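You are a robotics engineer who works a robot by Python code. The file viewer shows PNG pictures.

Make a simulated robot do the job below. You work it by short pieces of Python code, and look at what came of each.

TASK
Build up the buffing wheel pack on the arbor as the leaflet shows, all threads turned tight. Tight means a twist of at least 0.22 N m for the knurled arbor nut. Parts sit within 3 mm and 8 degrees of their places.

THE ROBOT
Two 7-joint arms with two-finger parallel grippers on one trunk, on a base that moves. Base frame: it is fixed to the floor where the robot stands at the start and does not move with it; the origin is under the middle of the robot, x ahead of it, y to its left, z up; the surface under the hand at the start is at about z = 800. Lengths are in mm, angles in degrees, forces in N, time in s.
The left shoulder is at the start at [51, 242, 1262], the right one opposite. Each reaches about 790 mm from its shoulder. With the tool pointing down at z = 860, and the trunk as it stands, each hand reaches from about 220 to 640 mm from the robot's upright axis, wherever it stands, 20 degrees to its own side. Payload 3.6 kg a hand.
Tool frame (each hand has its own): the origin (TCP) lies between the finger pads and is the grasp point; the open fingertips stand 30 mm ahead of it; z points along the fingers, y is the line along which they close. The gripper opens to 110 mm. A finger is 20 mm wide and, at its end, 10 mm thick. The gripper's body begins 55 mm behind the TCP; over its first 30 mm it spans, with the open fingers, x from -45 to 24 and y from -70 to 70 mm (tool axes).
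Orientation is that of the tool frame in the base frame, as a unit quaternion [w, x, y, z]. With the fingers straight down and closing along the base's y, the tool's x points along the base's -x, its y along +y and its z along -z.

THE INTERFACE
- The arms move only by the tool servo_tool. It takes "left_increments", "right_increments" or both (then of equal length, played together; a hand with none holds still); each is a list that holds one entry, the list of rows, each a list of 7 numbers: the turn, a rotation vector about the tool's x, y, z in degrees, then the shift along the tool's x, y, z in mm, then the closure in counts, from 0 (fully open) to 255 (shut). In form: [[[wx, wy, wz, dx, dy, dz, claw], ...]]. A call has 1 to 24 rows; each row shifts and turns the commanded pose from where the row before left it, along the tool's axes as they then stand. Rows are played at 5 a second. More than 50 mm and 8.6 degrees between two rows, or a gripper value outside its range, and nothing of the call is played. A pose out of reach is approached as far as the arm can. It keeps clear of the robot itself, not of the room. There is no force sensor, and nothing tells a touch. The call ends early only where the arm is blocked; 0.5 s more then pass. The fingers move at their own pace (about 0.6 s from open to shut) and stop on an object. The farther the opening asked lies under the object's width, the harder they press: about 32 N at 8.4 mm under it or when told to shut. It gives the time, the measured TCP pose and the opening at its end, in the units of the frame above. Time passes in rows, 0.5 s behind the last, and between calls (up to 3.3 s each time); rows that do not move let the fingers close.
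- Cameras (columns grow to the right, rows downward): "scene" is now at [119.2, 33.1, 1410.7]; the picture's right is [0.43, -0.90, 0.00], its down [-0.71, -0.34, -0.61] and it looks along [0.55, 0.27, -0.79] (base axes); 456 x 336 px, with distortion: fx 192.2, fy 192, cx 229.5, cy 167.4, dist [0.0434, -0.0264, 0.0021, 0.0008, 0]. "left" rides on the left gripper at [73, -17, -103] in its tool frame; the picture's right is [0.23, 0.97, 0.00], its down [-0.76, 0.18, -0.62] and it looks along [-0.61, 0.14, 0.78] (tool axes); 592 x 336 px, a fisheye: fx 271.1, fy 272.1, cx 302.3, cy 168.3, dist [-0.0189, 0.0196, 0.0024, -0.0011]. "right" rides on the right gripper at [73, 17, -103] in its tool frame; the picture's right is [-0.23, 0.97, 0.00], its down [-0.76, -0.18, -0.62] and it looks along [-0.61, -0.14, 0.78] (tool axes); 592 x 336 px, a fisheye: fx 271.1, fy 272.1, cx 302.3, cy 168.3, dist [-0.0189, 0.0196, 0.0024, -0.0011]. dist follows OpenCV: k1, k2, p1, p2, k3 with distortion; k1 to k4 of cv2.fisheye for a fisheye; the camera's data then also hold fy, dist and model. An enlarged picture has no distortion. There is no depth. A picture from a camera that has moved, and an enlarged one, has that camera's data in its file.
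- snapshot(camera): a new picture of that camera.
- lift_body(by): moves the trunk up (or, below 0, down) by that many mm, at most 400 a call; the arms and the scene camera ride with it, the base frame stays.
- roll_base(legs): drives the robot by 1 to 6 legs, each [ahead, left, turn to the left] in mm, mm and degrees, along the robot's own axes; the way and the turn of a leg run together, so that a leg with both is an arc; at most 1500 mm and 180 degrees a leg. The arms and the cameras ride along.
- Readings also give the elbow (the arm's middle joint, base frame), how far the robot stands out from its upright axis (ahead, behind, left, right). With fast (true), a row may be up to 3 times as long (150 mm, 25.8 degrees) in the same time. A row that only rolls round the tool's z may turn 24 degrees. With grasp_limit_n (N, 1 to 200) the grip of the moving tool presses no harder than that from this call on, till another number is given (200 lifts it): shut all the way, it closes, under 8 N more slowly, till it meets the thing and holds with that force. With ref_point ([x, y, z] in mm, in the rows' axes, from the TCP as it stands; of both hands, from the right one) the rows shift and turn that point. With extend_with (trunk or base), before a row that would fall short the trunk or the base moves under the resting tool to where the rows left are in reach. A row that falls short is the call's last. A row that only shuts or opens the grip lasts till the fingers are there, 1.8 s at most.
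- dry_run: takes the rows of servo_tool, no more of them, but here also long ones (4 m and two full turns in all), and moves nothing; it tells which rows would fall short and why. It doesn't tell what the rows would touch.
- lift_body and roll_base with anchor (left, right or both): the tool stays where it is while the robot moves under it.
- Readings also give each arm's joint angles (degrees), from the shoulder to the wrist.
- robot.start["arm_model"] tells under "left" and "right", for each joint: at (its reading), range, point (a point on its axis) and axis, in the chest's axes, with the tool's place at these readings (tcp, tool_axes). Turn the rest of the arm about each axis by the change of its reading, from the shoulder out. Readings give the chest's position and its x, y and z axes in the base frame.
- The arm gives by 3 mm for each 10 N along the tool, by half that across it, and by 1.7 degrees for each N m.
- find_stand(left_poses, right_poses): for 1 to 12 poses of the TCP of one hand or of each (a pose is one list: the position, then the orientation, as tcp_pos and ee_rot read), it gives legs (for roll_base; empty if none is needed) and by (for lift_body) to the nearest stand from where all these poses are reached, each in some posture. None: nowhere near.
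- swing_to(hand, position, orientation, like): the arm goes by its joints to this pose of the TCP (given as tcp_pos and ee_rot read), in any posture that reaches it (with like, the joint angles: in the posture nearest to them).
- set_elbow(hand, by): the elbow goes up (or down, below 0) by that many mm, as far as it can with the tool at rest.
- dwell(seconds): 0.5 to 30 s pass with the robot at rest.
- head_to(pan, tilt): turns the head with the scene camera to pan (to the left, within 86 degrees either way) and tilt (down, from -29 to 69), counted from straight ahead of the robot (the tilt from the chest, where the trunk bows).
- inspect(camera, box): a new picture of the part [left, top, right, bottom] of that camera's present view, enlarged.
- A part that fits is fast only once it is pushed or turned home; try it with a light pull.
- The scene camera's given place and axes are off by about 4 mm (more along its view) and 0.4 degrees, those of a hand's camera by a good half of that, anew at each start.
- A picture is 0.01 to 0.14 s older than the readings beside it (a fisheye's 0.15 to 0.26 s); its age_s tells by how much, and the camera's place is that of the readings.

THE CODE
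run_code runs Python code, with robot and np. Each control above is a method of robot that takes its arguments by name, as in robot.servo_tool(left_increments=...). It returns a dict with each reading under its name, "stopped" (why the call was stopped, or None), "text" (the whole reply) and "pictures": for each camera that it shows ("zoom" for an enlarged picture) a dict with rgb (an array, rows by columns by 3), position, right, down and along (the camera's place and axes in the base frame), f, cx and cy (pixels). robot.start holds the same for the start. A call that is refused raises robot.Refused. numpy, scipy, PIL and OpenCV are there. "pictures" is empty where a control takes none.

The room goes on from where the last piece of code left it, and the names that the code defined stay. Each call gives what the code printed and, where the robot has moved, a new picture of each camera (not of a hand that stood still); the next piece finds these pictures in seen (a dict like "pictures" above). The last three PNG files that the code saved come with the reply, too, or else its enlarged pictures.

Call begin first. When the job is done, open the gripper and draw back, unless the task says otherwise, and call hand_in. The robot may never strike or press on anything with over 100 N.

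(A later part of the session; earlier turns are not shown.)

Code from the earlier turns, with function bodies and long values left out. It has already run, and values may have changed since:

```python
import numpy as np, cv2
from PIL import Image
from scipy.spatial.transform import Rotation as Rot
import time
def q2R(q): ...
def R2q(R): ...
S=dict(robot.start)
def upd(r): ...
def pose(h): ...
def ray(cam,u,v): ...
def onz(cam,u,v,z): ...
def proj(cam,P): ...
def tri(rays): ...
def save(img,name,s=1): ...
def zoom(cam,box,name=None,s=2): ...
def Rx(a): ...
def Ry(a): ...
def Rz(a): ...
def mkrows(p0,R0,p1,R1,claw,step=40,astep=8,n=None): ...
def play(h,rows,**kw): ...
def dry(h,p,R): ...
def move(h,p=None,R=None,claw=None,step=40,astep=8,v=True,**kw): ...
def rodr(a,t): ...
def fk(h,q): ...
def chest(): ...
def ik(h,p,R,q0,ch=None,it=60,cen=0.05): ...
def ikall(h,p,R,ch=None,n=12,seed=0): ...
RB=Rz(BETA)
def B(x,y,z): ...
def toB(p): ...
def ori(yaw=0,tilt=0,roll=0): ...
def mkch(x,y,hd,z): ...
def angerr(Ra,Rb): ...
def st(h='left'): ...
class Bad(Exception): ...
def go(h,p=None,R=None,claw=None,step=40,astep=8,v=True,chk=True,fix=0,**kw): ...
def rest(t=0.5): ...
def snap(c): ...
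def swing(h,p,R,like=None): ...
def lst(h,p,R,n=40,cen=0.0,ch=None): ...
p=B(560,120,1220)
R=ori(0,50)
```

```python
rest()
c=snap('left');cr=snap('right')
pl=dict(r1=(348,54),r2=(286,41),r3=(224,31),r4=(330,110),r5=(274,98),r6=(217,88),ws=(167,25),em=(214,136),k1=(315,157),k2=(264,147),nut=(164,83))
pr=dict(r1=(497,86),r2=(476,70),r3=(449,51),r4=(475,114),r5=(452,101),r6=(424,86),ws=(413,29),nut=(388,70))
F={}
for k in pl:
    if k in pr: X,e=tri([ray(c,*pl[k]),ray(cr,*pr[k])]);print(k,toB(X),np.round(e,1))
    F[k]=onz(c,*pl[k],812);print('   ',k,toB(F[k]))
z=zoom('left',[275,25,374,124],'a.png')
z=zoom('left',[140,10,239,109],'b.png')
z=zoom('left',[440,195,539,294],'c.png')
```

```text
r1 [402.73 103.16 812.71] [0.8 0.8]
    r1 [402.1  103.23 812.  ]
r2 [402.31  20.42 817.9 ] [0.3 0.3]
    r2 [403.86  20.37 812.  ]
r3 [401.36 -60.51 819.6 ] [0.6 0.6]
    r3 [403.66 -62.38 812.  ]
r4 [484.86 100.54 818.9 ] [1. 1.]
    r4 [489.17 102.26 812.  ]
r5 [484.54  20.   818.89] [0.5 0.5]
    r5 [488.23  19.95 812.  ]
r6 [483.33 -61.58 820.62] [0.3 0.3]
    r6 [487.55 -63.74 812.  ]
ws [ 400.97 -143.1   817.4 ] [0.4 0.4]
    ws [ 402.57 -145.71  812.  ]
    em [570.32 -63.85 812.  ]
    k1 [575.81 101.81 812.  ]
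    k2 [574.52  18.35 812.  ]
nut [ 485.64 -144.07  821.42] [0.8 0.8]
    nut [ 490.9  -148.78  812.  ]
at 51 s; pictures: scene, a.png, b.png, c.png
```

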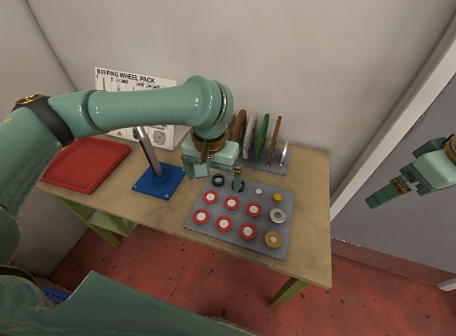

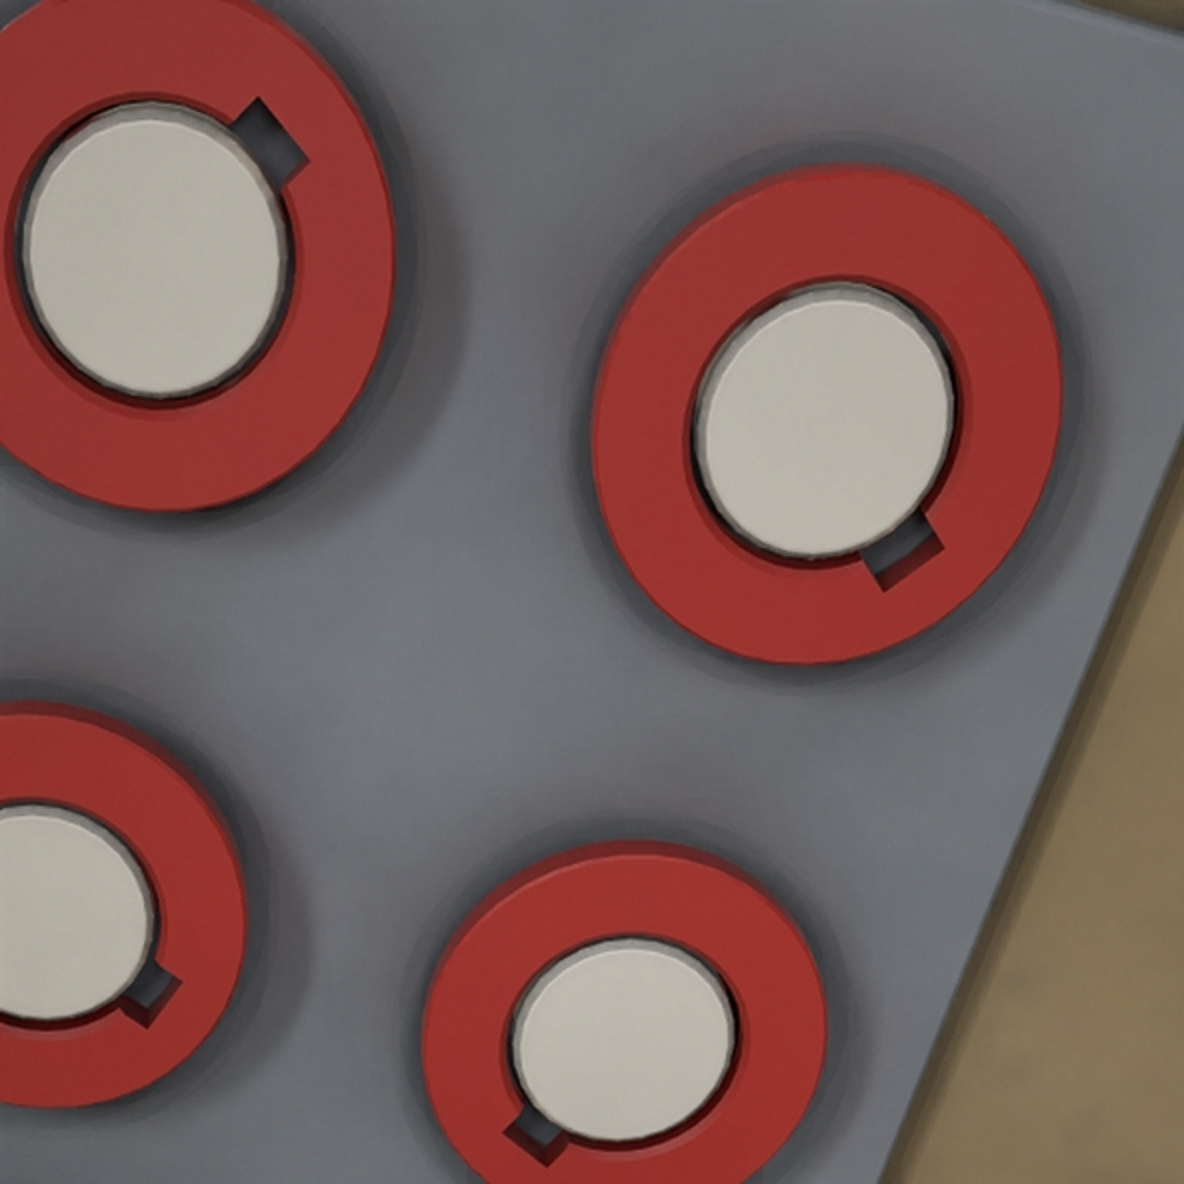

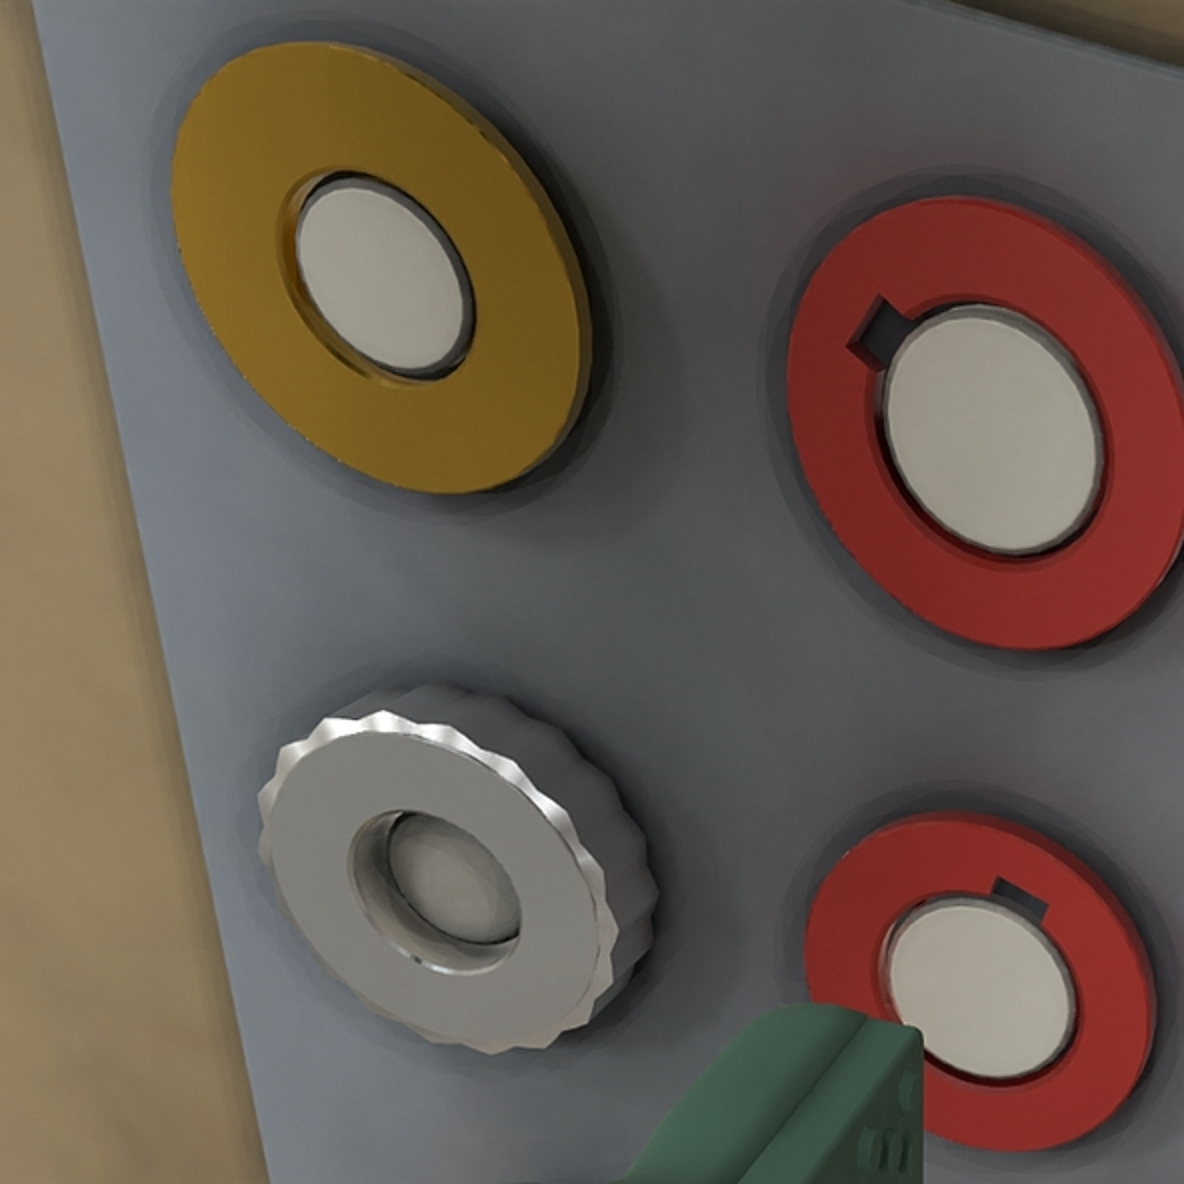

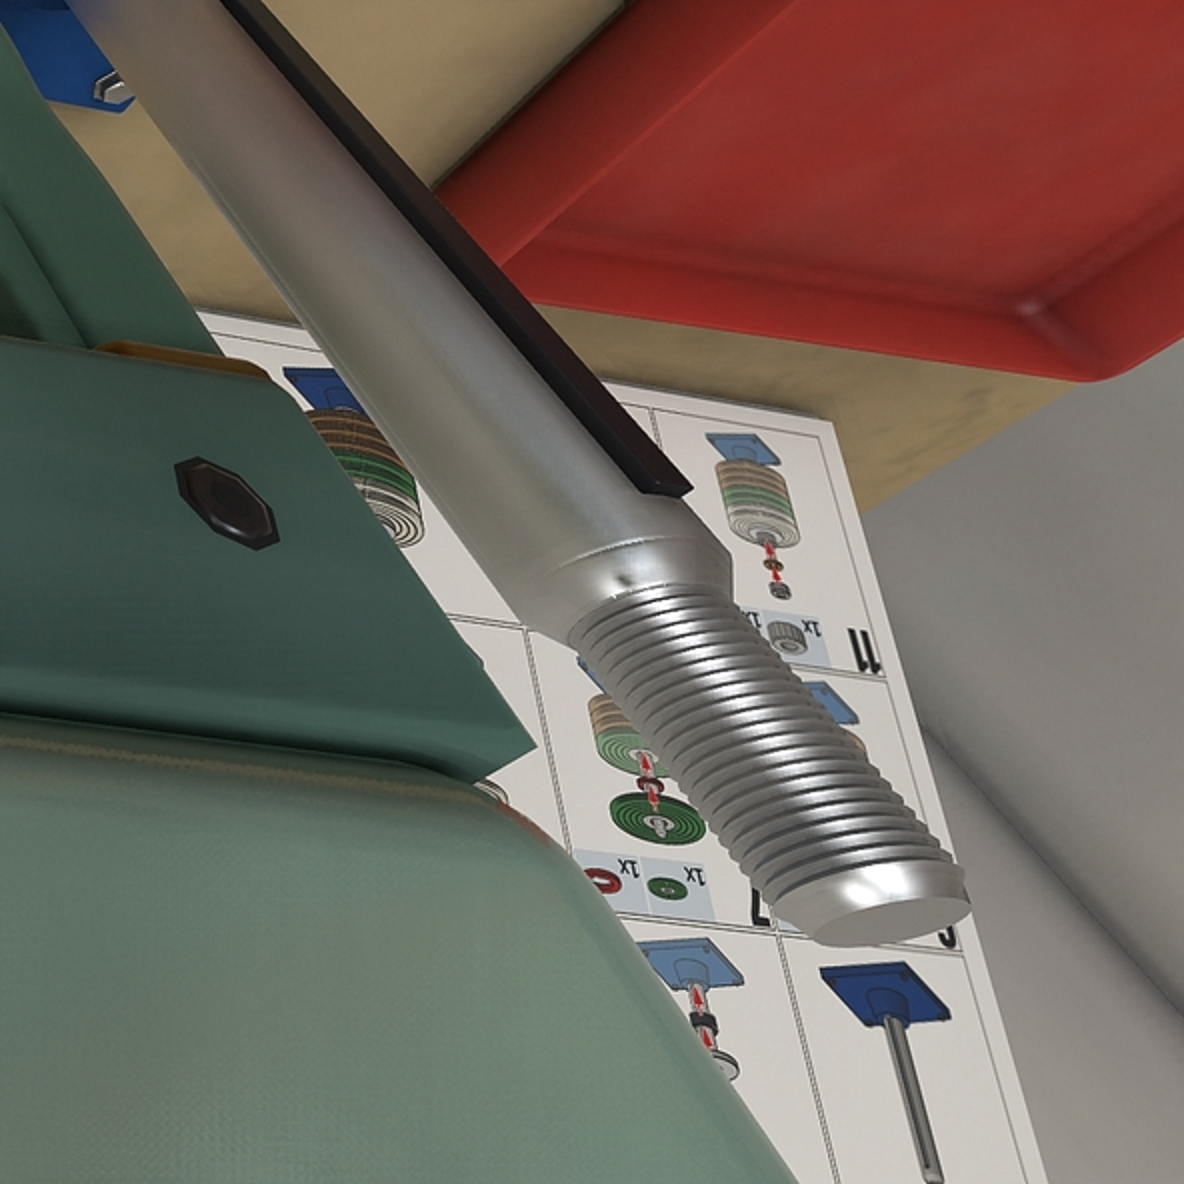

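```python
SZ={'left':(592,336,99,99),'right':(592,336,99,99),'scene':(456,336,76,56)}
def zoomat(cn,c,P,k=1.0):
    W,H,w,h=SZ[cn];w=int(w*k);h=int(h*k)
    u,v=proj(c,P)[0]
    if not(3<u<W-3 and 3<v<H-3) or (np.array(P)-c['position'])@c['along']<0: return None
    l=int(np.clip(u-w/2,0,W-w));t=int(np.clip(v-h/2,0,H-h))
    try: return zoom(cn,[l,t,l+w,t+h])
    except robot.Refused as e: print(e);return None
def rays(z,uv):
    uv=np.array(uv,float).reshape(-1,2)
    return ((uv[:,0:1]-z['cx'])/z['f'])*z['right']+((uv[:,1:2]-z['cy'])/z['f'])*z['down']+z['along']
def onplane(z,uv,P,n):
    d=rays(z,uv);t=((np.array(P)-z['position'])@n)/(d@n);return z['position']+d*t[:,None]
def fitcirc(xy,rob=0.25):
    w=np.ones(len(xy),bool)
    for i in range(6):
        A=np.c_[2*xy[w],np.ones(w.sum())];s=np.linalg.lstsq(A,(xy[w]**2).sum(1),rcond=None)[0]
        c=s[:2];r=np.sqrt(s[2]+c@c);e=np.linalg.norm(xy-c,axis=1)-r
        w=np.abs(e)<max(rob,np.percentile(np.abs(e),70))
    return c,r,float(np.sqrt(np.mean(e**2)))
def disc(z,P,tol=9):
    u,v=np.round(proj(z,P)[0]).astype(int);im=cv2.GaussianBlur(z['rgb'],(3,3),0).astype(float);H,W=im.shape[:2]
    if not(3<u<W-3 and 3<v<H-3): return None
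    c0=np.median(im[v-2:v+3,u-2:u+3].reshape(-1,3),0)
    m=(np.abs(im-c0).max(2)<tol*1.6).astype(np.uint8)
    m=cv2.morphologyEx(m,cv2.MORPH_OPEN,np.ones((3,3),np.uint8))
    n,lab=cv2.connectedComponents(m,connectivity=4)
    if lab[v,u]==0:return None
    cs=cv2.findContours((lab==lab[v,u]).astype(np.uint8),cv2.RETR_EXTERNAL,cv2.CHAIN_APPROX_NONE)[0]
    ct=max(cs,key=len)[:,0].astype(float)
    if len(ct)<20: return None
    X=onplane(z,ct,P,np.array([0,0,1.]));c,r,e=fitcirc(X[:,:2])
    return np.array([c[0],c[1],P[2]]),r,e
F={'r1':B(403,102,819),'r2':B(403,20,819),'r3':B(402,-61,819),'r4':B(485,101,819),'r5':B(485,20,819),'r6':B(484,-62,819),'ws':B(401,-143,817),'em':B(565,-62,820),'tip':B(514,331,1068)}
OBS=[]
def observe(cn,keys=None,v=True):
    c=snap(cn);out=[]
    for k in keys or F:
        z=zoomat(cn,c,F[k])
        if z is None: continue
        d=disc(z,F[k])
        if d is None or d[2]>0.3 or not 5<d[1]<16: continue
        OBS.append(dict(cn=cn,k=k,t=S['clock'],cam={a:b for a,b in z.items() if a!='rgb'},uv=proj(z,d[0])[0],r=d[1]))
        out.append(f"{k}{np.round(toB(d[0])[:2],1).tolist()} r{d[1]:.1f}")
    if v: print(cn,'; '.join(out))
observe('left');observe('right');observe('scene')
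for p,R in [((470,60,1000),ori(0,-15)),((460,100,980),ori(-40,0)),((440,-60,980),ori(30,0)),((360,0,960),ori(0,25))]:
    try:
        go('left',B(*p),R);rest();observe('left')
    except Bad: pass
```

```text
left r1[403.7, 102.3] r14.1; r2[403.1, 20.2] r14.1; r3[402.5, -61.9] r14.1; r4[486.6, 101.6] r14.1; r5[486.1, 19.6] r14.1; r6[485.7, -62.4] r14.0; ws[402.2, -144.7] r10.0; em[565.3, -62.0] r10.3
right r1[402.6, 105.0] r13.8; r2[402.3, 22.6] r13.9; r3[401.9, -59.7] r13.9; r4[486.0, 104.3] r13.9; r5[485.7, 22.1] r14.0; r6[485.3, -60.6] r14.0; ws[401.7, -142.1] r10.0
scene r1[404.9, 105.0] r13.7; r2[404.2, 23.3] r13.8; r3[403.8, -58.3] r13.7; r4[487.4, 104.5] r13.8; r5[487.0, 22.9] r13.7; r6[486.2, -58.7] r13.7; ws[403.8, -140.3] r9.6; em[565.3, -59.2] r10.0
left B [470.53  61.39 998.4 ] err [ 0.53  1.39 -1.6 ] ang [-0.06  0.3   0.27] w 109.9 q [77, 32, -77, 88, 132, -126, 100] elb [ 328.  275. 1180.]
left r1[402.0, 101.8] r14.2; r2[401.4, 19.6] r14.2; r3[400.9, -62.7] r14.1; r4[485.3, 101.3] r14.2; r5[484.7, 19.0] r14.2; ws[400.3, -145.8] r10.1
left B [460.27  96.72 983.1 ] err [ 0.27 -3.28  3.1 ] ang [-0.   -0.51 -0.35] w 109.9 q [62, 42, -63, 106, 110, -123, 59] elb [ 277.  319. 1135.]
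left r1[404.0, 101.5] r14.3; r2[403.6, 19.0] r14.2; r3[403.3, -63.2] r14.1; r4[487.5, 101.1] r14.2; r5[487.1, 18.7] r14.2; ws[403.1, -146.6] r10.0; em[566.8, -60.8] r10.4
left B [440.48 -57.06 979.3 ] err [ 0.48  2.94 -0.7 ] ang [ 0.18  0.37 -0.21] w 109.9 q [74, 20, -80, 99, 110, -117, 145] elb [ 340.  215. 1155.]
left r2[401.7, 23.7] r14.2; r5[485.4, 23.1] r14.2; r6[484.8, -59.4] r14.2; em[565.4, -61.0] r10.5
left B [358.54  -0.45 960.9 ] err [-1.46 -0.45  0.9 ] ang [-0.11 -0.14  0.23] w 109.9 q [64, 35, -90, 135, 76, -121, 137] elb [ 292.  287. 1121.]
left r1[405.0, 104.4] r14.2; r2[404.6, 21.7] r14.2; r3[404.2, -60.9] r14.2; r4[488.6, 103.9] r14.1; r5[488.3, 21.3] r14.1; r6[487.9, -61.3] r14.1; ws[404.7, -144.3] r10.2; em[564.3, -60.7] r10.4
at 59 s; pictures: scene, left, 161_zoom.png, 162_zoom.png, 163_zoom.png
```

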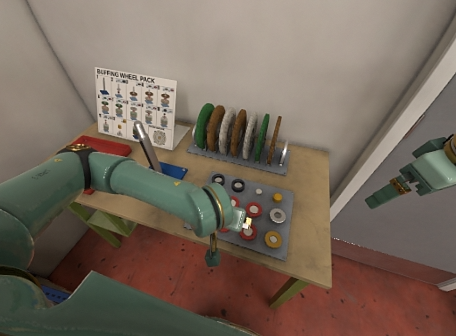

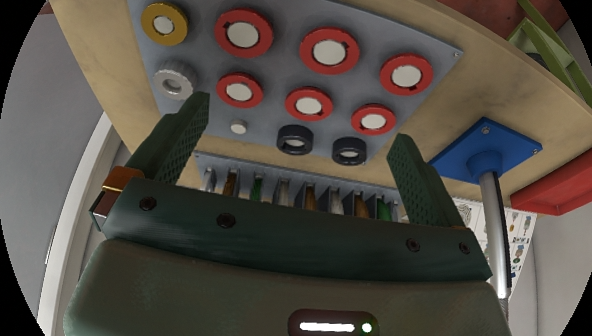

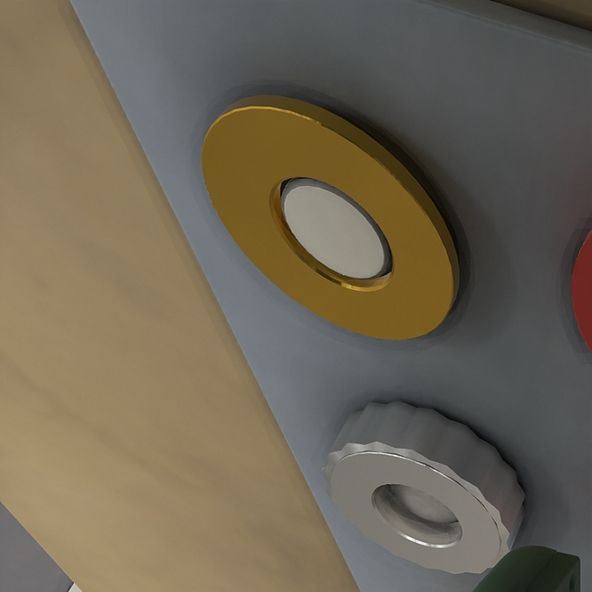

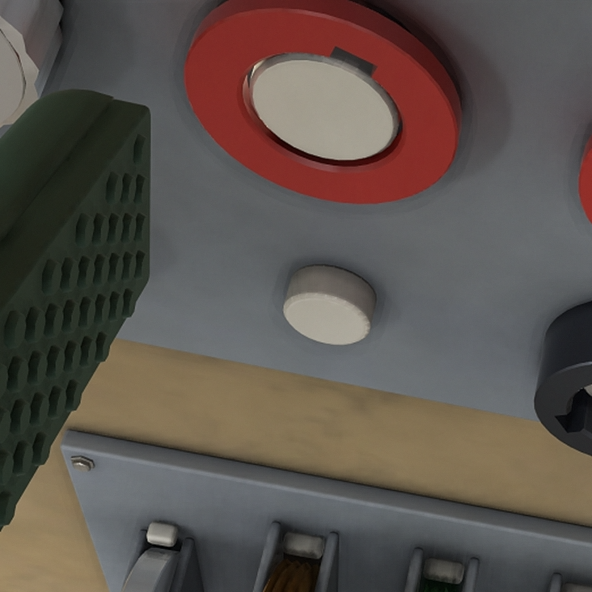

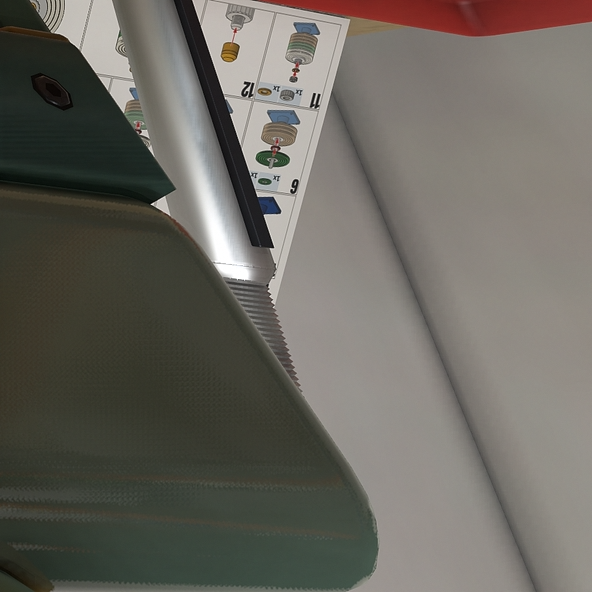

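```python
go('left',B(420,60,1150),ori(0,15))
go('left',B(490,330,1160),ori(0,10));rest()
c=snap('left');cs=snap('scene')
z=zoomat('left',c,F['tip']);save(z['rgb'],'a.png',1)
z2=zoomat('scene',cs,F['tip']);save(z2['rgb'],'b.png',1)
print(proj(z,F['tip']),proj(z2,F['tip']))
observe('left');observe('scene',['tip'])
```

```text
left B [ 419.4   59.3 1148.4] err [-0.6 -0.7 -1.6] ang [-0.08  0.07 -0.1 ] w 109.9 q [94, 45, -74, 126, 127, -124, 122] elb [ 299.  333. 1268.]
left B [ 490.61  328.36 1161.  ] err [ 0.61 -1.64  1.  ] ang [ 0.17 -0.08 -0.26] w 109.9 q [84, 68, -60, 94, 127, -126, 67] elb [ 200.  411. 1251.]
[[299.1  321.85]] [[231.94 171.14]]
left em[568.4, -58.7] r10.1
scene
at 64 s; pictures: scene, left, a.png, b.png
```

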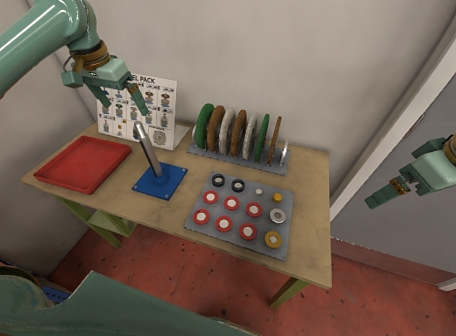

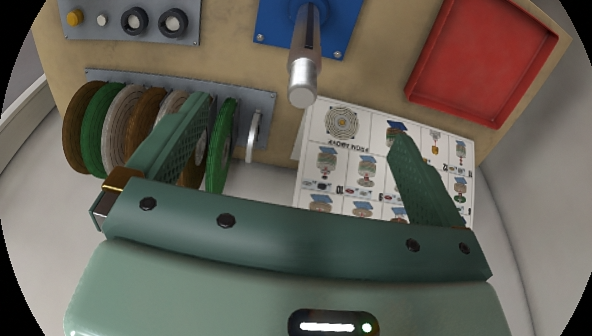

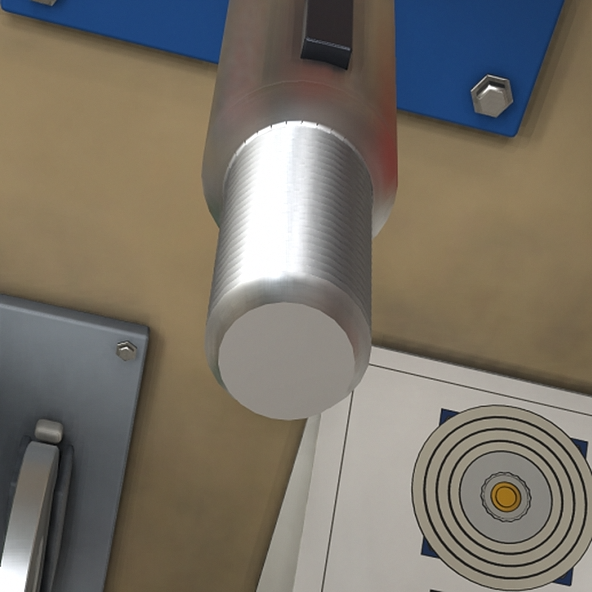

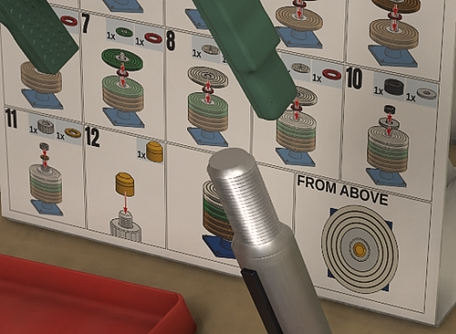

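```python
EX,EY,EZ=RB[:,0].copy(),RB[:,1].copy(),np.array([0,0,1.])
def sample(z,P):
    sh=P.shape[:-1];uv=proj(z,P.reshape(-1,3)).reshape(*sh,2).astype(np.float32)
    return cv2.remap(z['rgb'].astype(np.float32),uv[...,0],uv[...,1],cv2.INTER_LINEAR,borderMode=cv2.BORDER_CONSTANT,borderValue=(np.nan,)*3)
def ortho(z,C,up=None,left=None,half=35,res=0.12):
    up=EX if up is None else up; left=EY if left is None else left
    s=np.arange(-half,half+res/2,res);a,b=np.meshgrid(s,s)
    return np.nan_to_num(sample(z,np.array(C)-b[...,None]*up-a[...,None]*left)).astype(np.uint8)
def circfit(z,C,r,e1=None,e2=None,search=4,win=0.8,freer=True,arc=None):
    e1=EX if e1 is None else e1;e2=EY if e2 is None else e2
    C=np.array(C,float);res=0.15;half=r+search+2
    s=np.arange(-half,half+res/2,res);a,b=np.meshgrid(s,s)
    im=sample(z,C+a[...,None]*e1+b[...,None]*e2);im=cv2.GaussianBlur(im,(0,0),1.0)
    gx=np.nan_to_num(cv2.Sobel(im,cv2.CV_32F,1,0))/8;gy=np.nan_to_num(cv2.Sobel(im,cv2.CV_32F,0,1))/8
    th=np.radians(np.arange(0,360,4.) if arc is None else np.arange(arc[0],arc[1],2.));cs,sn=np.cos(th),np.sin(th)
    def G(x,y):
        X=((x+half)/res).astype(np.float32);Y=((y+half)/res).astype(np.float32)
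        g=cv2.remap(gx,X,Y,cv2.INTER_LINEAR)*cs[None,:,None]+cv2.remap(gy,X,Y,cv2.INTER_LINEAR)*sn[None,:,None]
        return np.linalg.norm(g,axis=2)
    o=np.arange(-search,search+.01,0.2);ox,oy=[t.ravel() for t in np.meshgrid(o,o)]
    sc=np.sqrt(np.minimum(G(ox[:,None]+r*cs,oy[:,None]+r*sn),12)).mean(1);i=sc.argmax();c=np.array([ox[i],oy[i]]);rr=r
    for w in (win,win*0.6):
        d=np.arange(-w,w+.001,0.03)[:,None]
        g=G(c[0]+(rr+d)*cs,c[1]+(rr+d)*sn);j=g.argmax(0);ok=(g.max(0)>1.5)&(j>0)&(j<len(d)-1)
        if ok.sum()<10: return None
        pts=c+(rr+d[j,0])[:,None]*np.c_[cs,sn];pts=pts[ok]
        from scipy.optimize import least_squares
        f=lambda x:np.linalg.norm(pts-x[:2],axis=1)-(x[2] if freer else r)
        so=least_squares(f,[*c,rr],loss='cauchy',f_scale=0.08);c=so.x[:2];rr=so.x[2] if freer else r
    inl=float((np.abs(f(so.x))<0.15).sum()/len(th))
    return C+c[0]*e1+c[1]*e2,float(rr),inl
F['tip']=tri([ray(z,287,361),ray(z2,230,160)])[0];print(toB(F['tip']))
def obstip(cn,search=4):
    c=snap(cn);z=zoomat(cn,c,F['tip'])
    if z is None: return
    d=circfit(z,F['tip'],8.8,search=search)
    if d is None: print('no fit');return z
    print(cn,'tip',toB(d[0]),round(d[1],2),round(d[2],2))
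    if d[2]>0.6: OBS.append(dict(cn=cn,k='tip',t=S['clock'],cam={a:b for a,b in z.items() if a!='rgb'},uv=proj(z,d[0])[0],r=d[1]))
    return z
TZ=[obstip('left')];obstip('scene')
for p,R in [((520,330,1130),ori(0,0)),((520,330,1130),ori(-60,0)),((500,320,1130),ori(35,10)),((470,330,1130),ori(0,45)),((470,330,1130),ori(0,60,-50))]:
    try:
        go('left',B(*p),R);rest();TZ.append(obstip('left'))
    except Bad: pass
save(np.hstack([t['rgb'] for t in TZ[1:4]]),'a.png');save(np.hstack([t['rgb'] for t in TZ[4:]]),'b.png')
```

```text
[ 515.76  330.26 1074.41]
left tip [ 513.57  326.46 1074.41] 8.86 0.23
scene tip [ 515.98  332.14 1074.41] 9.45 0.48
left B [ 518.87  329.67 1128.1 ] err [-1.13 -0.33 -1.9 ] ang [-0.33  0.16  0.25] w 109.9 q [86, 59, -65, 78, 131, -134, 67] elb [ 245.  383. 1245.]
left tip [ 511.56  326.54 1074.41] 8.95 0.14
left B [ 519.96  332.8  1132.3 ] err [-0.04  2.8   2.3 ] ang [0.09 0.5  0.1 ] w 109.9 q [79, 56, -52, 77, 133, -145, 14] elb [ 251.  375. 1226.]
left tip [ 516.33  326.23 1074.41] 9.69 1.0
left B [ 500.42  318.09 1128.2 ] err [ 0.42 -1.91 -1.8 ] ang [ 0.05 -0.3  -0.15] w 109.9 q [85, 66, -67, 95, 121, -123, 104] elb [ 211.  406. 1251.]
left tip [ 513.18  327.11 1074.41] 9.46 0.28
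left B [ 470.43  330.51 1132.7 ] err [0.43 0.51 2.7 ] ang [ 0.27 -0.05  0.04] w 109.9 q [66, 94, -61, 123, 80, -59, 55] elb [  67.  443. 1273.]
left tip [ 512.68  334.44 1074.41] 8.49 0.22
left B [ 469.24  329.88 1129.6 ] err [-0.76 -0.12 -0.4 ] ang [-0.49  0.13 -0.31] w 109.9 q [66, 99, -72, 128, 46, -38, 121] elb [  44.  445. 1281.]
left tip [ 511.95  326.73 1074.41] 9.21 0.14
at 77 s; pictures: scene, left, a.png, b.png
```

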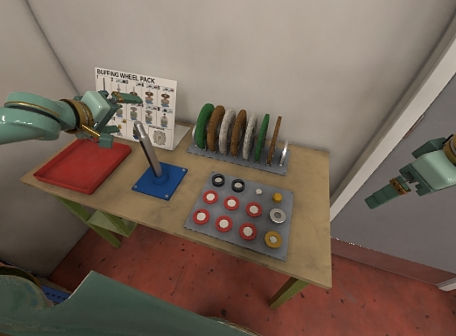

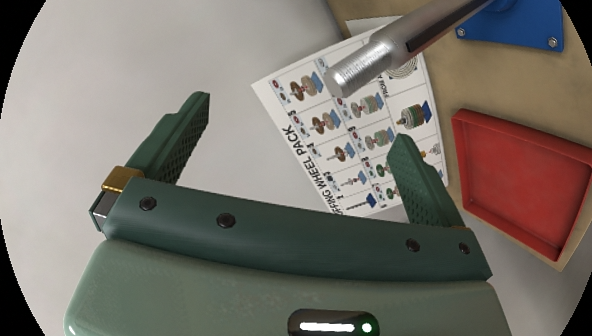

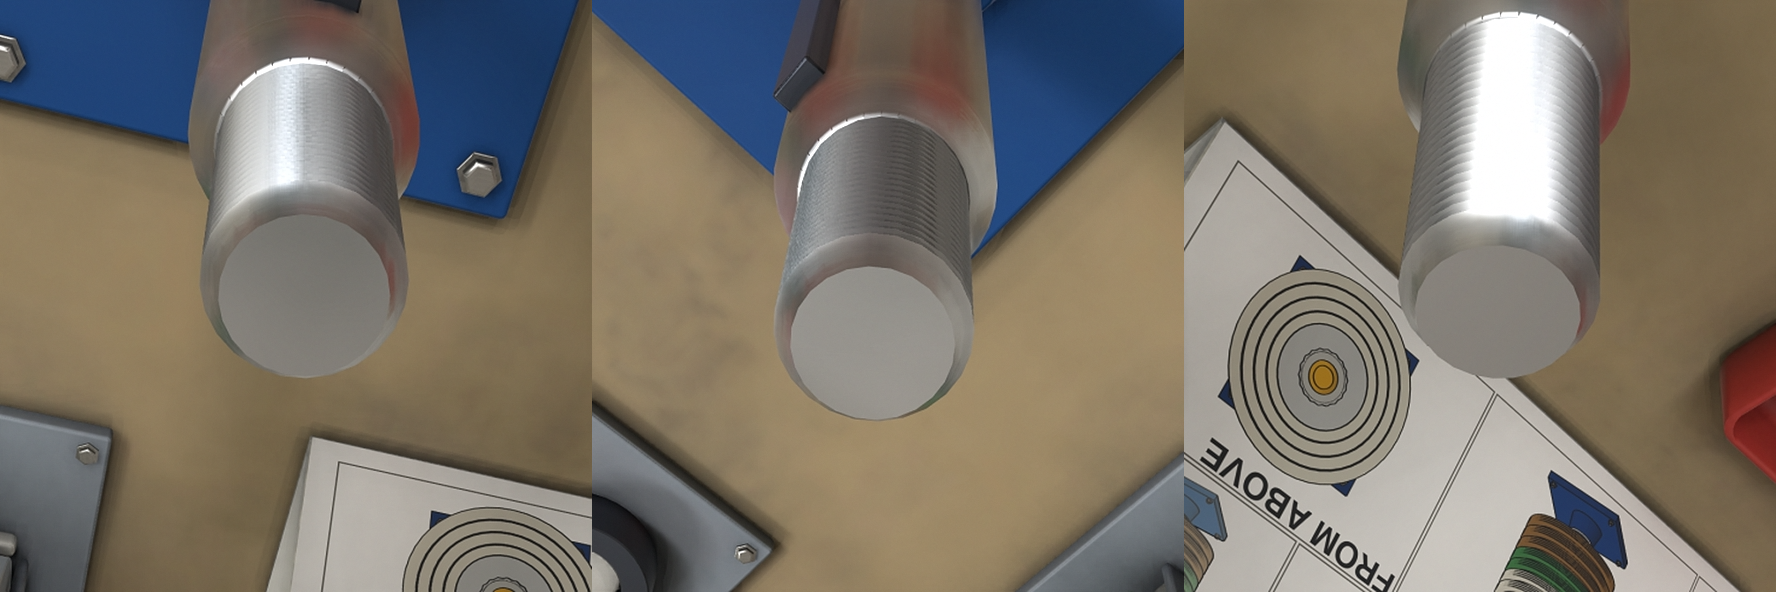

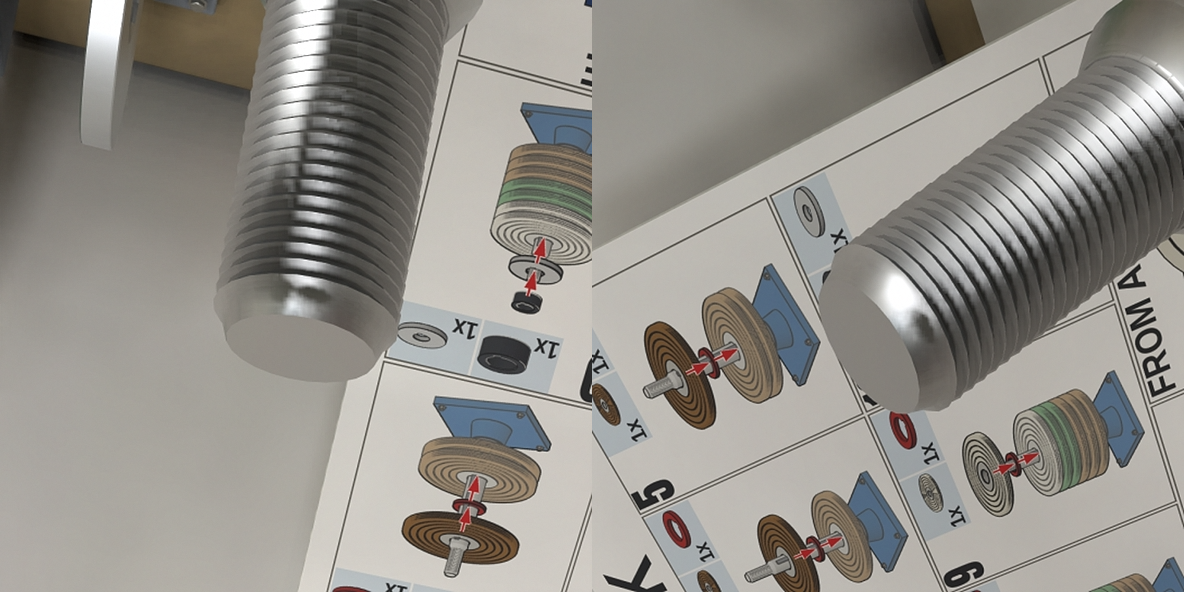

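```python
from scipy.optimize import least_squares
OBS=[o for o in OBS if o['k']!='tip']
for i,zz in enumerate(TZ+[z2]):
    d=circfit(zz,F['tip'],9.6,search=6);print(toB(d[0]),round(d[1],2),round(d[2],2))
    if d[2]>0.55: OBS.append(dict(cn='left' if i<len(TZ) else 'scene',k='tip',t=1000+i,cam={a:b for a,b in zz.items() if a!='rgb'},uv=proj(zz,d[0])[0],r=d[1]))
CAL={k:np.zeros(6) for k in ['left','right','scene']}
def corr(cam,x):
    Rc=np.c_[cam['right'],cam['down'],cam['along']];R2=Rc@Rot.from_rotvec(x[3:],degrees=True).as_matrix()
    o=dict(cam);o['position']=cam['position']+Rc@x[:3];o['right'],o['down'],o['along']=R2.T;return o
def bundle():
    keys=sorted({o['k'] for o in OBS});views=sorted({(o['cn'],o['t']) for o in OBS});cams=list(CAL)
    def un(x): return x[:18].reshape(3,6),x[18:18+3*len(keys)].reshape(-1,3),x[18+3*len(keys):].reshape(-1,6)
    def res(x,det=False):
        c,P,V=un(x);r=[]
        for o in OBS:
            cam=corr(o['cam'],c[cams.index(o['cn'])]+V[views.index((o['cn'],o['t']))]);X=P[keys.index(o['k'])]
            r+=list((proj(cam,X)[0]-o['uv'])/cam['f']*((X-cam['position'])@cam['along'])/0.12)
        if det:return np.array(r)*0.12
        return np.r_[r,(c/np.array([[2,2,2,.25,.25,.25]]*2+[[4,4,4,.4,.4,.4]])).ravel(),(V/np.array([.3,.3,.3,.07,.07,.07])).ravel()]
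    x0=np.r_[np.zeros(18),np.array([F[k] for k in keys]).ravel(),np.zeros(6*len(views))]
    so=least_squares(res,x0,loss='soft_l1',f_scale=2);c,P,V=un(so.x)
    sd=np.sqrt(np.diag(np.linalg.inv(so.jac.T@so.jac)));sc,sP,_=un(sd)
    for i,k in enumerate(cams):CAL[k]=c[i];print(k,c[i],'sd',sc[i])
    for i,k in enumerate(keys):F[k]=P[i];print(k,toB(P[i]),sP[i])
    print('rms',np.sqrt((res(so.x,True)**2).mean()));print(V)
bundle()
```

```text
[ 516.85  329.88 1074.41] 9.68 0.92
[ 513.66  330.04 1074.41] 9.71 0.79
[ 516.33  326.23 1074.41] 9.69 1.0
[ 514.45  331.45 1074.41] 9.68 0.89
[ 510.41  329.84 1074.41] 9.62 0.27
[ 520.29  333.94 1074.41] 9.95 0.62
[ 515.93  332.14 1074.41] 9.48 0.6
left [-1.64 -0.13 -1.58  0.12 -0.03  0.01] sd [0.46 0.49 0.73 0.1  0.09 0.08]
right [ 0.49 -0.54 -0.26  0.03 -0.05  0.06] sd [1.11 1.17 1.16 0.14 0.12 0.12]
scene [-0.33 -0.16 -5.11 -0.02  0.26 -0.07] sd [1.55 1.46 1.31 0.14 0.14 0.11]
em [566.03 -63.75 818.62] [0.54 0.45 0.81]
r1 [401.78 100.54 822.67] [0.47 0.43 0.71]
r2 [401.27  18.95 822.66] [0.45 0.41 0.69]
r3 [400.84 -62.59 822.63] [0.46 0.45 0.7 ]
r4 [484.46 100.05 822.3 ] [0.46 0.43 0.75]
r5 [483.92  18.43 822.47] [0.44 0.4  0.72]
r6 [483.56 -63.1  822.21] [0.46 0.43 0.74]
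tip [ 512.44  327.66 1079.09] [0.33 0.4  0.62]
ws [ 400.47 -144.48  821.37] [0.51 0.53 0.74]
rms 0.05089118652467273
[[ 0.24  0.12 -0.28 -0.06  0.11 -0.03]
 [ 0.35  0.22  0.31 -0.09  0.16 -0.01]
 [-0.13  0.04  0.12 -0.05 -0.06  0.01]
 [-0.23 -0.38  0.2   0.1  -0.01 -0.02]
 [-0.09  0.37 -0.13 -0.03 -0.06  0.04]
 [-0.05 -0.12 -0.15  0.09 -0.08  0.03]
 [ 0.18 -0.24 -0.06  0.05  0.03  0.01]
 [-0.2   0.83  0.13 -0.1  -0.03 -0.01]
 [-0.2  -0.31 -0.07  0.05 -0.03 -0.01]
 [ 0.3   0.21  0.04 -0.03  0.05  0.01]
 [-0.14 -0.62 -0.12  0.09 -0.02 -0.02]
 [ 0.01 -0.01 -0.01  0.   -0.    0.  ]
 [ 0.02  0.08  0.   -0.05  0.03 -0.02]
 [-0.02 -0.08 -0.03  0.05 -0.02  0.02]]
at 77 s; pictures: none, as the robot has not moved
```

```python
def snap(c): 
    r=upd(robot.snapshot(camera=c)); return corr(r['pictures'][c],CAL[c])
def zoom(cam,box,name=None,s=2):
    r=robot.inspect(camera=cam,box=[int(b) for b in box]); z=corr(r['pictures']['zoom'],CAL[cam])
    if name: save(z['rgb'],name,s)
    return z
from PIL import ImageDraw
def gridimg(z,C,up,left,half=35,res=0.1,tick=5,circles=(),lab0=(0,0)):
    im=Image.fromarray(ortho(z,C,up,left,half,res));d=ImageDraw.Draw(im);n=im.width;m=(n-1)/2
    for t in np.arange(-int(half/tick)*tick,half+.01,tick):
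        y=m-t/res;d.line([(0,y),(14,y)],fill=(255,255,0));d.text((16,y-5),f"{t+lab0[0]:.0f}",fill=(255,255,0))
        d.line([(y,0),(y,14)],fill=(255,255,0));d.text((y-6,16),f"{t+lab0[1]:.0f}",fill=(255,255,0))
        for t2 in np.arange(-int(half/tick)*tick,half+.01,tick):
            x=m-t2/res;d.point([(x,y),(x+1,y),(x,y+1),(x-1,y),(x,y-1)],fill=(0,255,255))
    for r in circles: d.ellipse([m-r/res,m-r/res,m+r/res,m+r/res],outline=(0,255,0))
    return np.array(im)
AX=F['tip'].copy()
def A(z): return np.array([AX[0],AX[1],z])
def sideview(cn,zc,half=40,k=1.0,res=0.1):
    c=snap(cn);z=zoomat(cn,c,A(zc),k);d=A(zc)-c['position'];d[2]=0;d/=np.linalg.norm(d)
    return gridimg(z,A(zc),EZ,np.cross(EZ,d),half,res,lab0=(zc,0)),z
go('left',B(400,300,1130),ori(0,50))
go('left',B(400,328,960),ori(0,65));rest()
c=snap('left');print(toB(c['position']))
a,zf1=sideview('left',1030,50,1.3);b,zf2=sideview('left',850,50,1.3)
save(np.hstack([a,b]),'a.png')
```

```text
left B [ 399.58  300.97 1128.  ] err [-0.42  0.97 -2.  ] ang [ 0.28 -0.12  0.59] w 109.9 q [59, 108, -63, 141, 60, -48, 72] elb [   9.  437. 1320.]
left B [399.54 326.03 956.8 ] err [-0.46 -1.97 -3.2 ] ang [ 0.02  0.18 -0.11] w 109.9 q [65, 93, -113, 122, -34, -45, 140] elb [  65.  444. 1245.]
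[274.06 307.43 938.07]
at 80 s; pictures: scene, left
```

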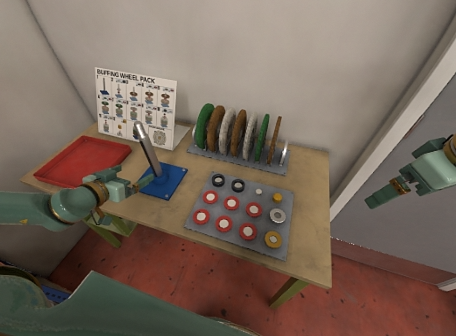

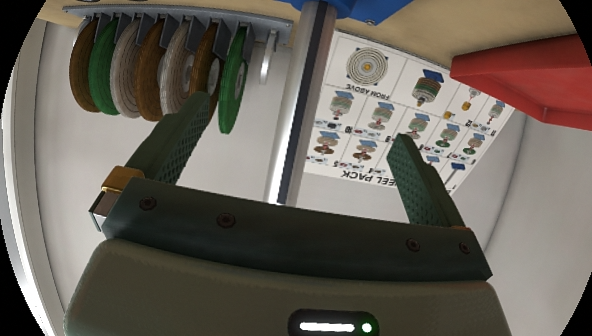

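```python
import os
print(a.shape if 'a' in globals() else None, b.shape if 'b' in globals() else None, os.path.getmtime('a.png'), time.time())
save(np.hstack([a,b]),'s1.png')
```

```text
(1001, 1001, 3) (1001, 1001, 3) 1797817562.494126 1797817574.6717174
at 80 s; pictures: none, as the robot has not moved
```

```python
save(np.hstack([a,b]),'s2.png',0.85)
```

```text
at 80 s; pictures: s2.png
```

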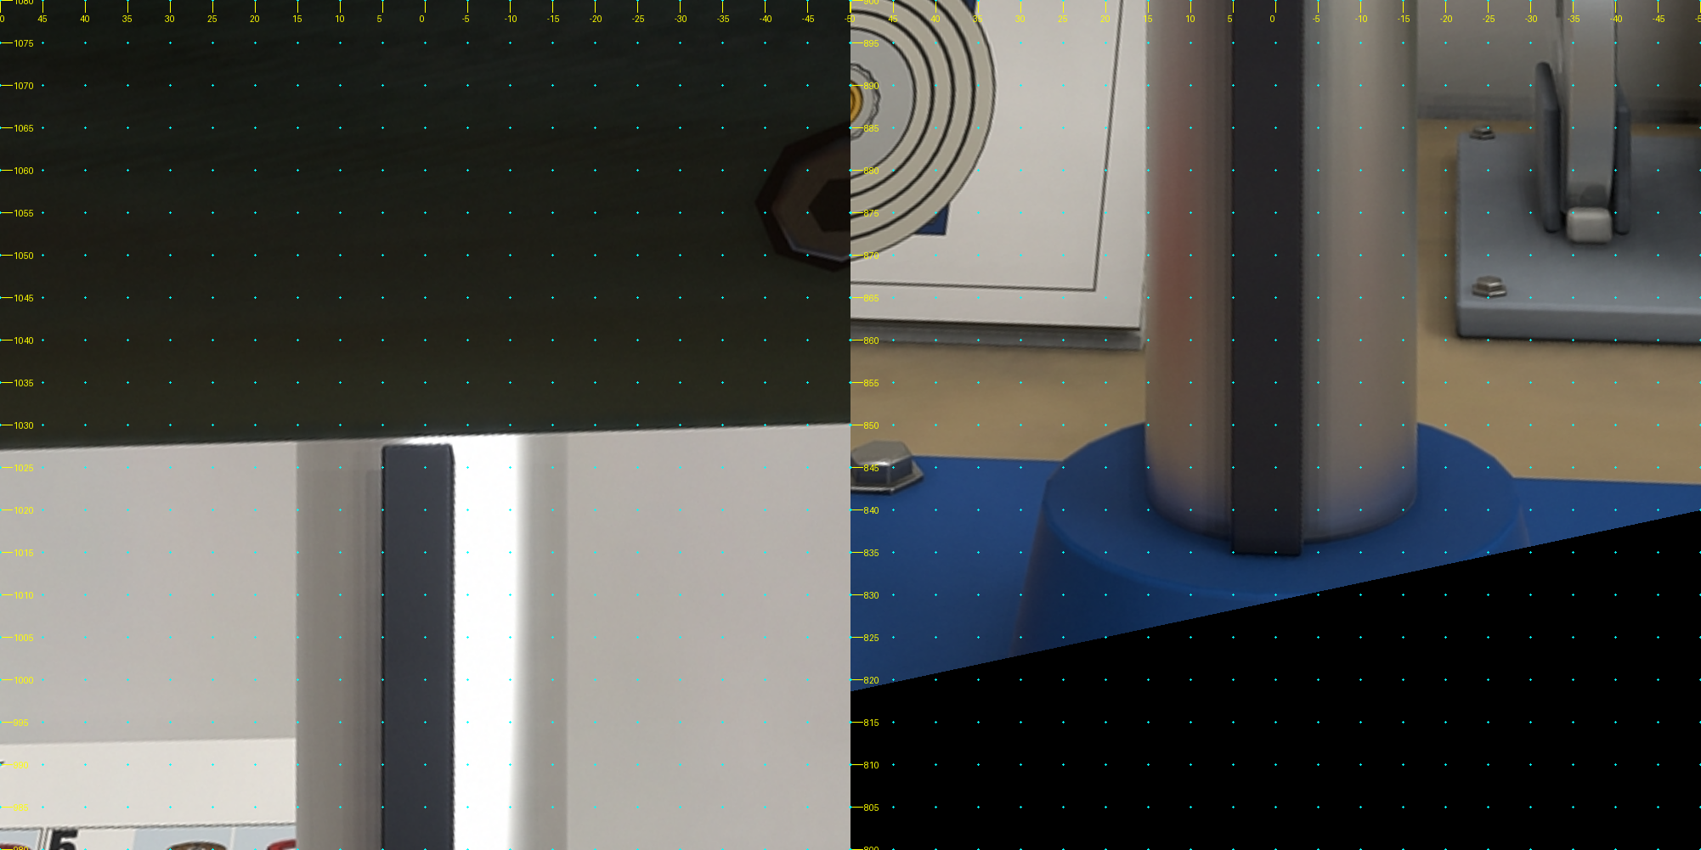

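```python
go('left',B(400,300,1130),ori(0,50))
r=swing('left',B(500,130,1170),ori(0,35),like=[80,46,-60,117,95,-112,100])
go('left',B(560,90,1080),ori(0,30));rest()
cA=snap('left');zA=zoom('left',[130,0,470,170]);save(zA['rgb'],'a.png',2)
print({k:v for k,v in zA.items() if k!='rgb'})
```

```text
left B [ 399.17  300.15 1133.  ] err [-0.83  0.15  3.  ] ang [-0.08 -0.44  0.18] w 109.9 q [59, 109, -62, 141, 62, -47, 71] elb [   3.  435. 1321.]
left B [ 498.04  130.8  1169.9 ] z-axis [0.573, 0.001, -0.82] w 109.9 q [79, 53, -58, 123, 100, -118, 100] elb [ 264.  367. 1221.] t 84.1
left B [ 560.64   87.98 1080.7 ] err [ 0.64 -2.02  0.7 ] ang [ 0.14  0.09 -0.29] w 109.9 q [71, 40, -62, 106, 85, -109, 91] elb [ 298.  315. 1173.]
{'position': array([ 414.7 ,  175.24, 1135.35]), 'right': array([-0.42,  0.9 , -0.11]), 'down': array([0.3 , 0.25, 0.92]), 'along': array([ 0.86,  0.35, -0.37]), 'f': 341.8, 'cx': 301.4, 'cy': 441.3, 'age_s': 0.207}
at 86 s; pictures: scene, left, a.png
```

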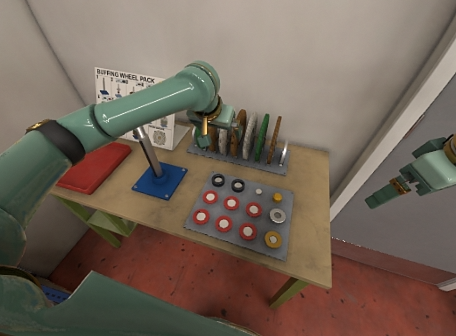

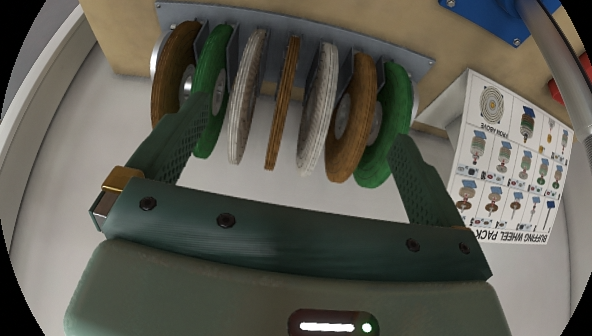

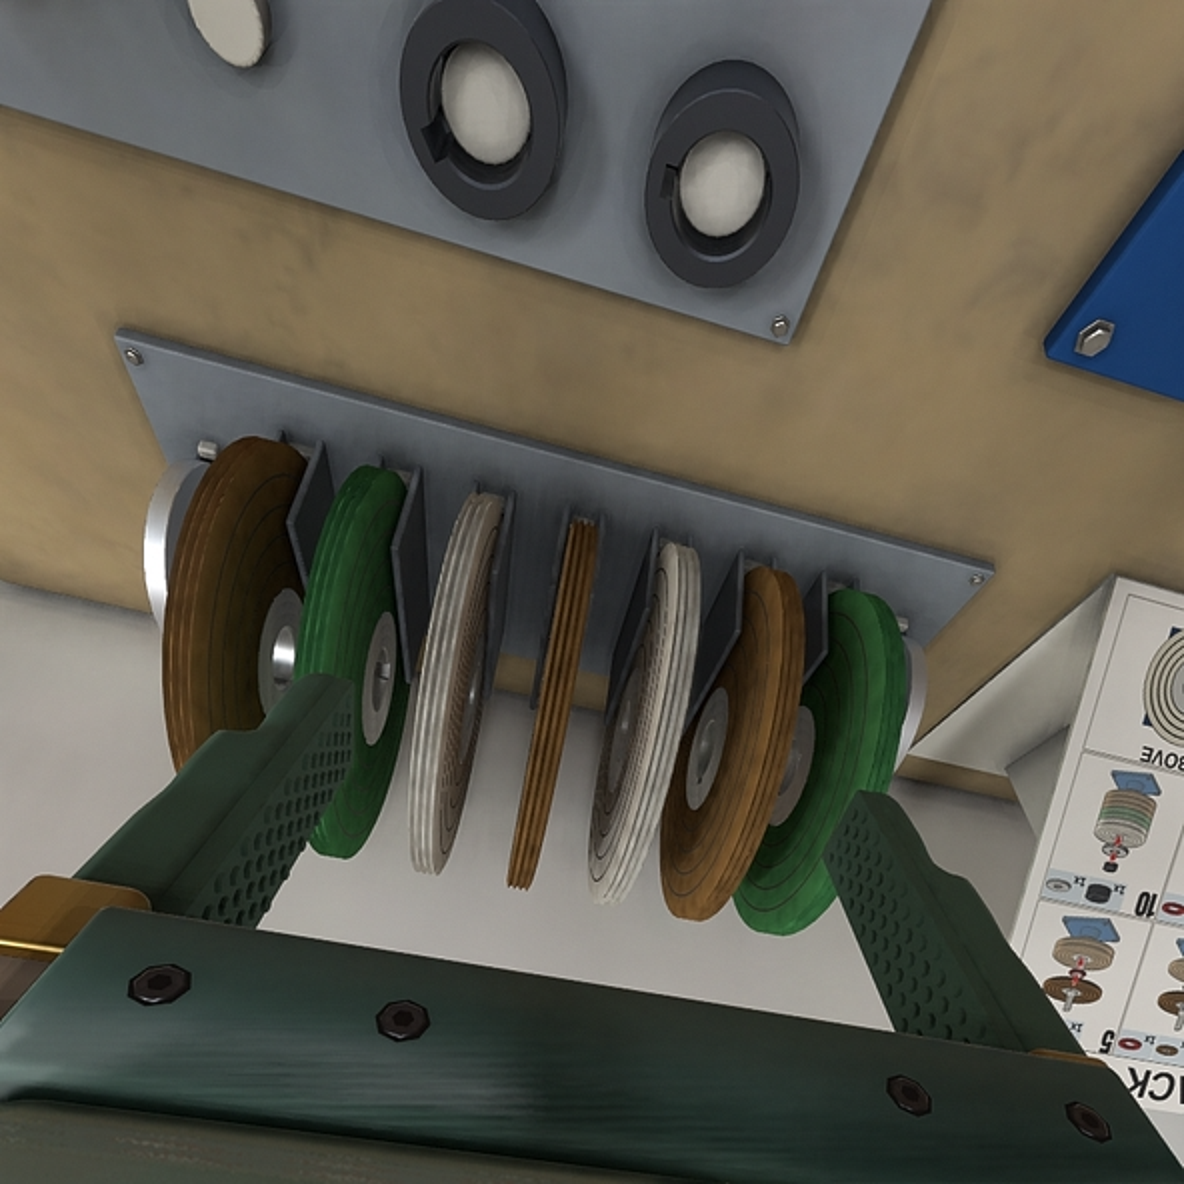

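```python
pR=B(560,-340,1040);RR_=ori(72,88,180)
lst('right',pR,RR_,n=24,cen=0.05)
```

```text
43 [32, 20, 4, 72, -108, 100, -109] [ 220. -461. 1015.]
30 [32, 21, 3, 72, 134, -98, 132] [ 219. -465. 1017.]
47 [32, 24, -1, 72, -100, 94, -107] [ 216. -478. 1021.]
49 [32, 26, -3, 72, -97, 92, -107] [ 215. -485. 1024.]
25 [32, 27, -5, 72, 139, -91, 127] [ 214. -489. 1026.]
62 [37, 41, -29, 72, -65, 75, -110] [ 213. -543. 1067.]
0 [41, 45, -39, 72, 164, -70, 106] [ 217. -558. 1085.]
50 [51, 50, -59, 72, -35, 65, -122] [ 227. -576. 1121.]
49 [53, 51, -62, 72, -32, 65, -123] [ 229. -578. 1127.]
40 [64, 53, -81, 72, -17, 64, -132] [ 241. -584. 1157.]
37 [67, 54, -86, 72, -13, 64, -135] [ 245. -585. 1165.]
24 [81, 52, -110, 72, -140, -66, 70] [ 263. -582. 1200.]
26 [82, 52, -111, 72, -138, -66, 69] [ 265. -581. 1202.]
27 [82, 52, -113, 72, -137, -67, 69] [ 266. -581. 1204.]
30 [85, 51, -117, 72, -133, -68, 67] [ 270. -578. 1211.]
29 [85, 51, -118, 72, -132, -68, 67] [ 271. -578. 1213.]
0 [99, 1, 147, 72, -6, -145, 90] [ 373. -374. 1261.]
at 86 s; pictures: none, as the robot has not moved
```

```python
try:
    r=swing('right',B(540,-350,1100),ori(72,85,180),like=[50,45,-50,75,-45,70,-118])
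    go('right',B(560,-340,1020),ori(72,88,180));rest()
except robot.Refused as e: print(e)
```

```text
right B [ 540.45 -350.56 1099.2 ] z-axis [0.305, 0.948, -0.091] w 110.1 q [51, 58, -53, 85, -40, 60, -107] elb [ 205. -604. 1148.] t 89.3
right B [ 559.7  -339.07 1020.8 ] err [-0.3   0.93  0.8 ] ang [ 0.28 -0.03 -0.01] w 110.1 q [46, 47, -53, 69, -41, 68, -122] elb [ 225. -563. 1102.]
at 91 s; pictures: scene, right
```

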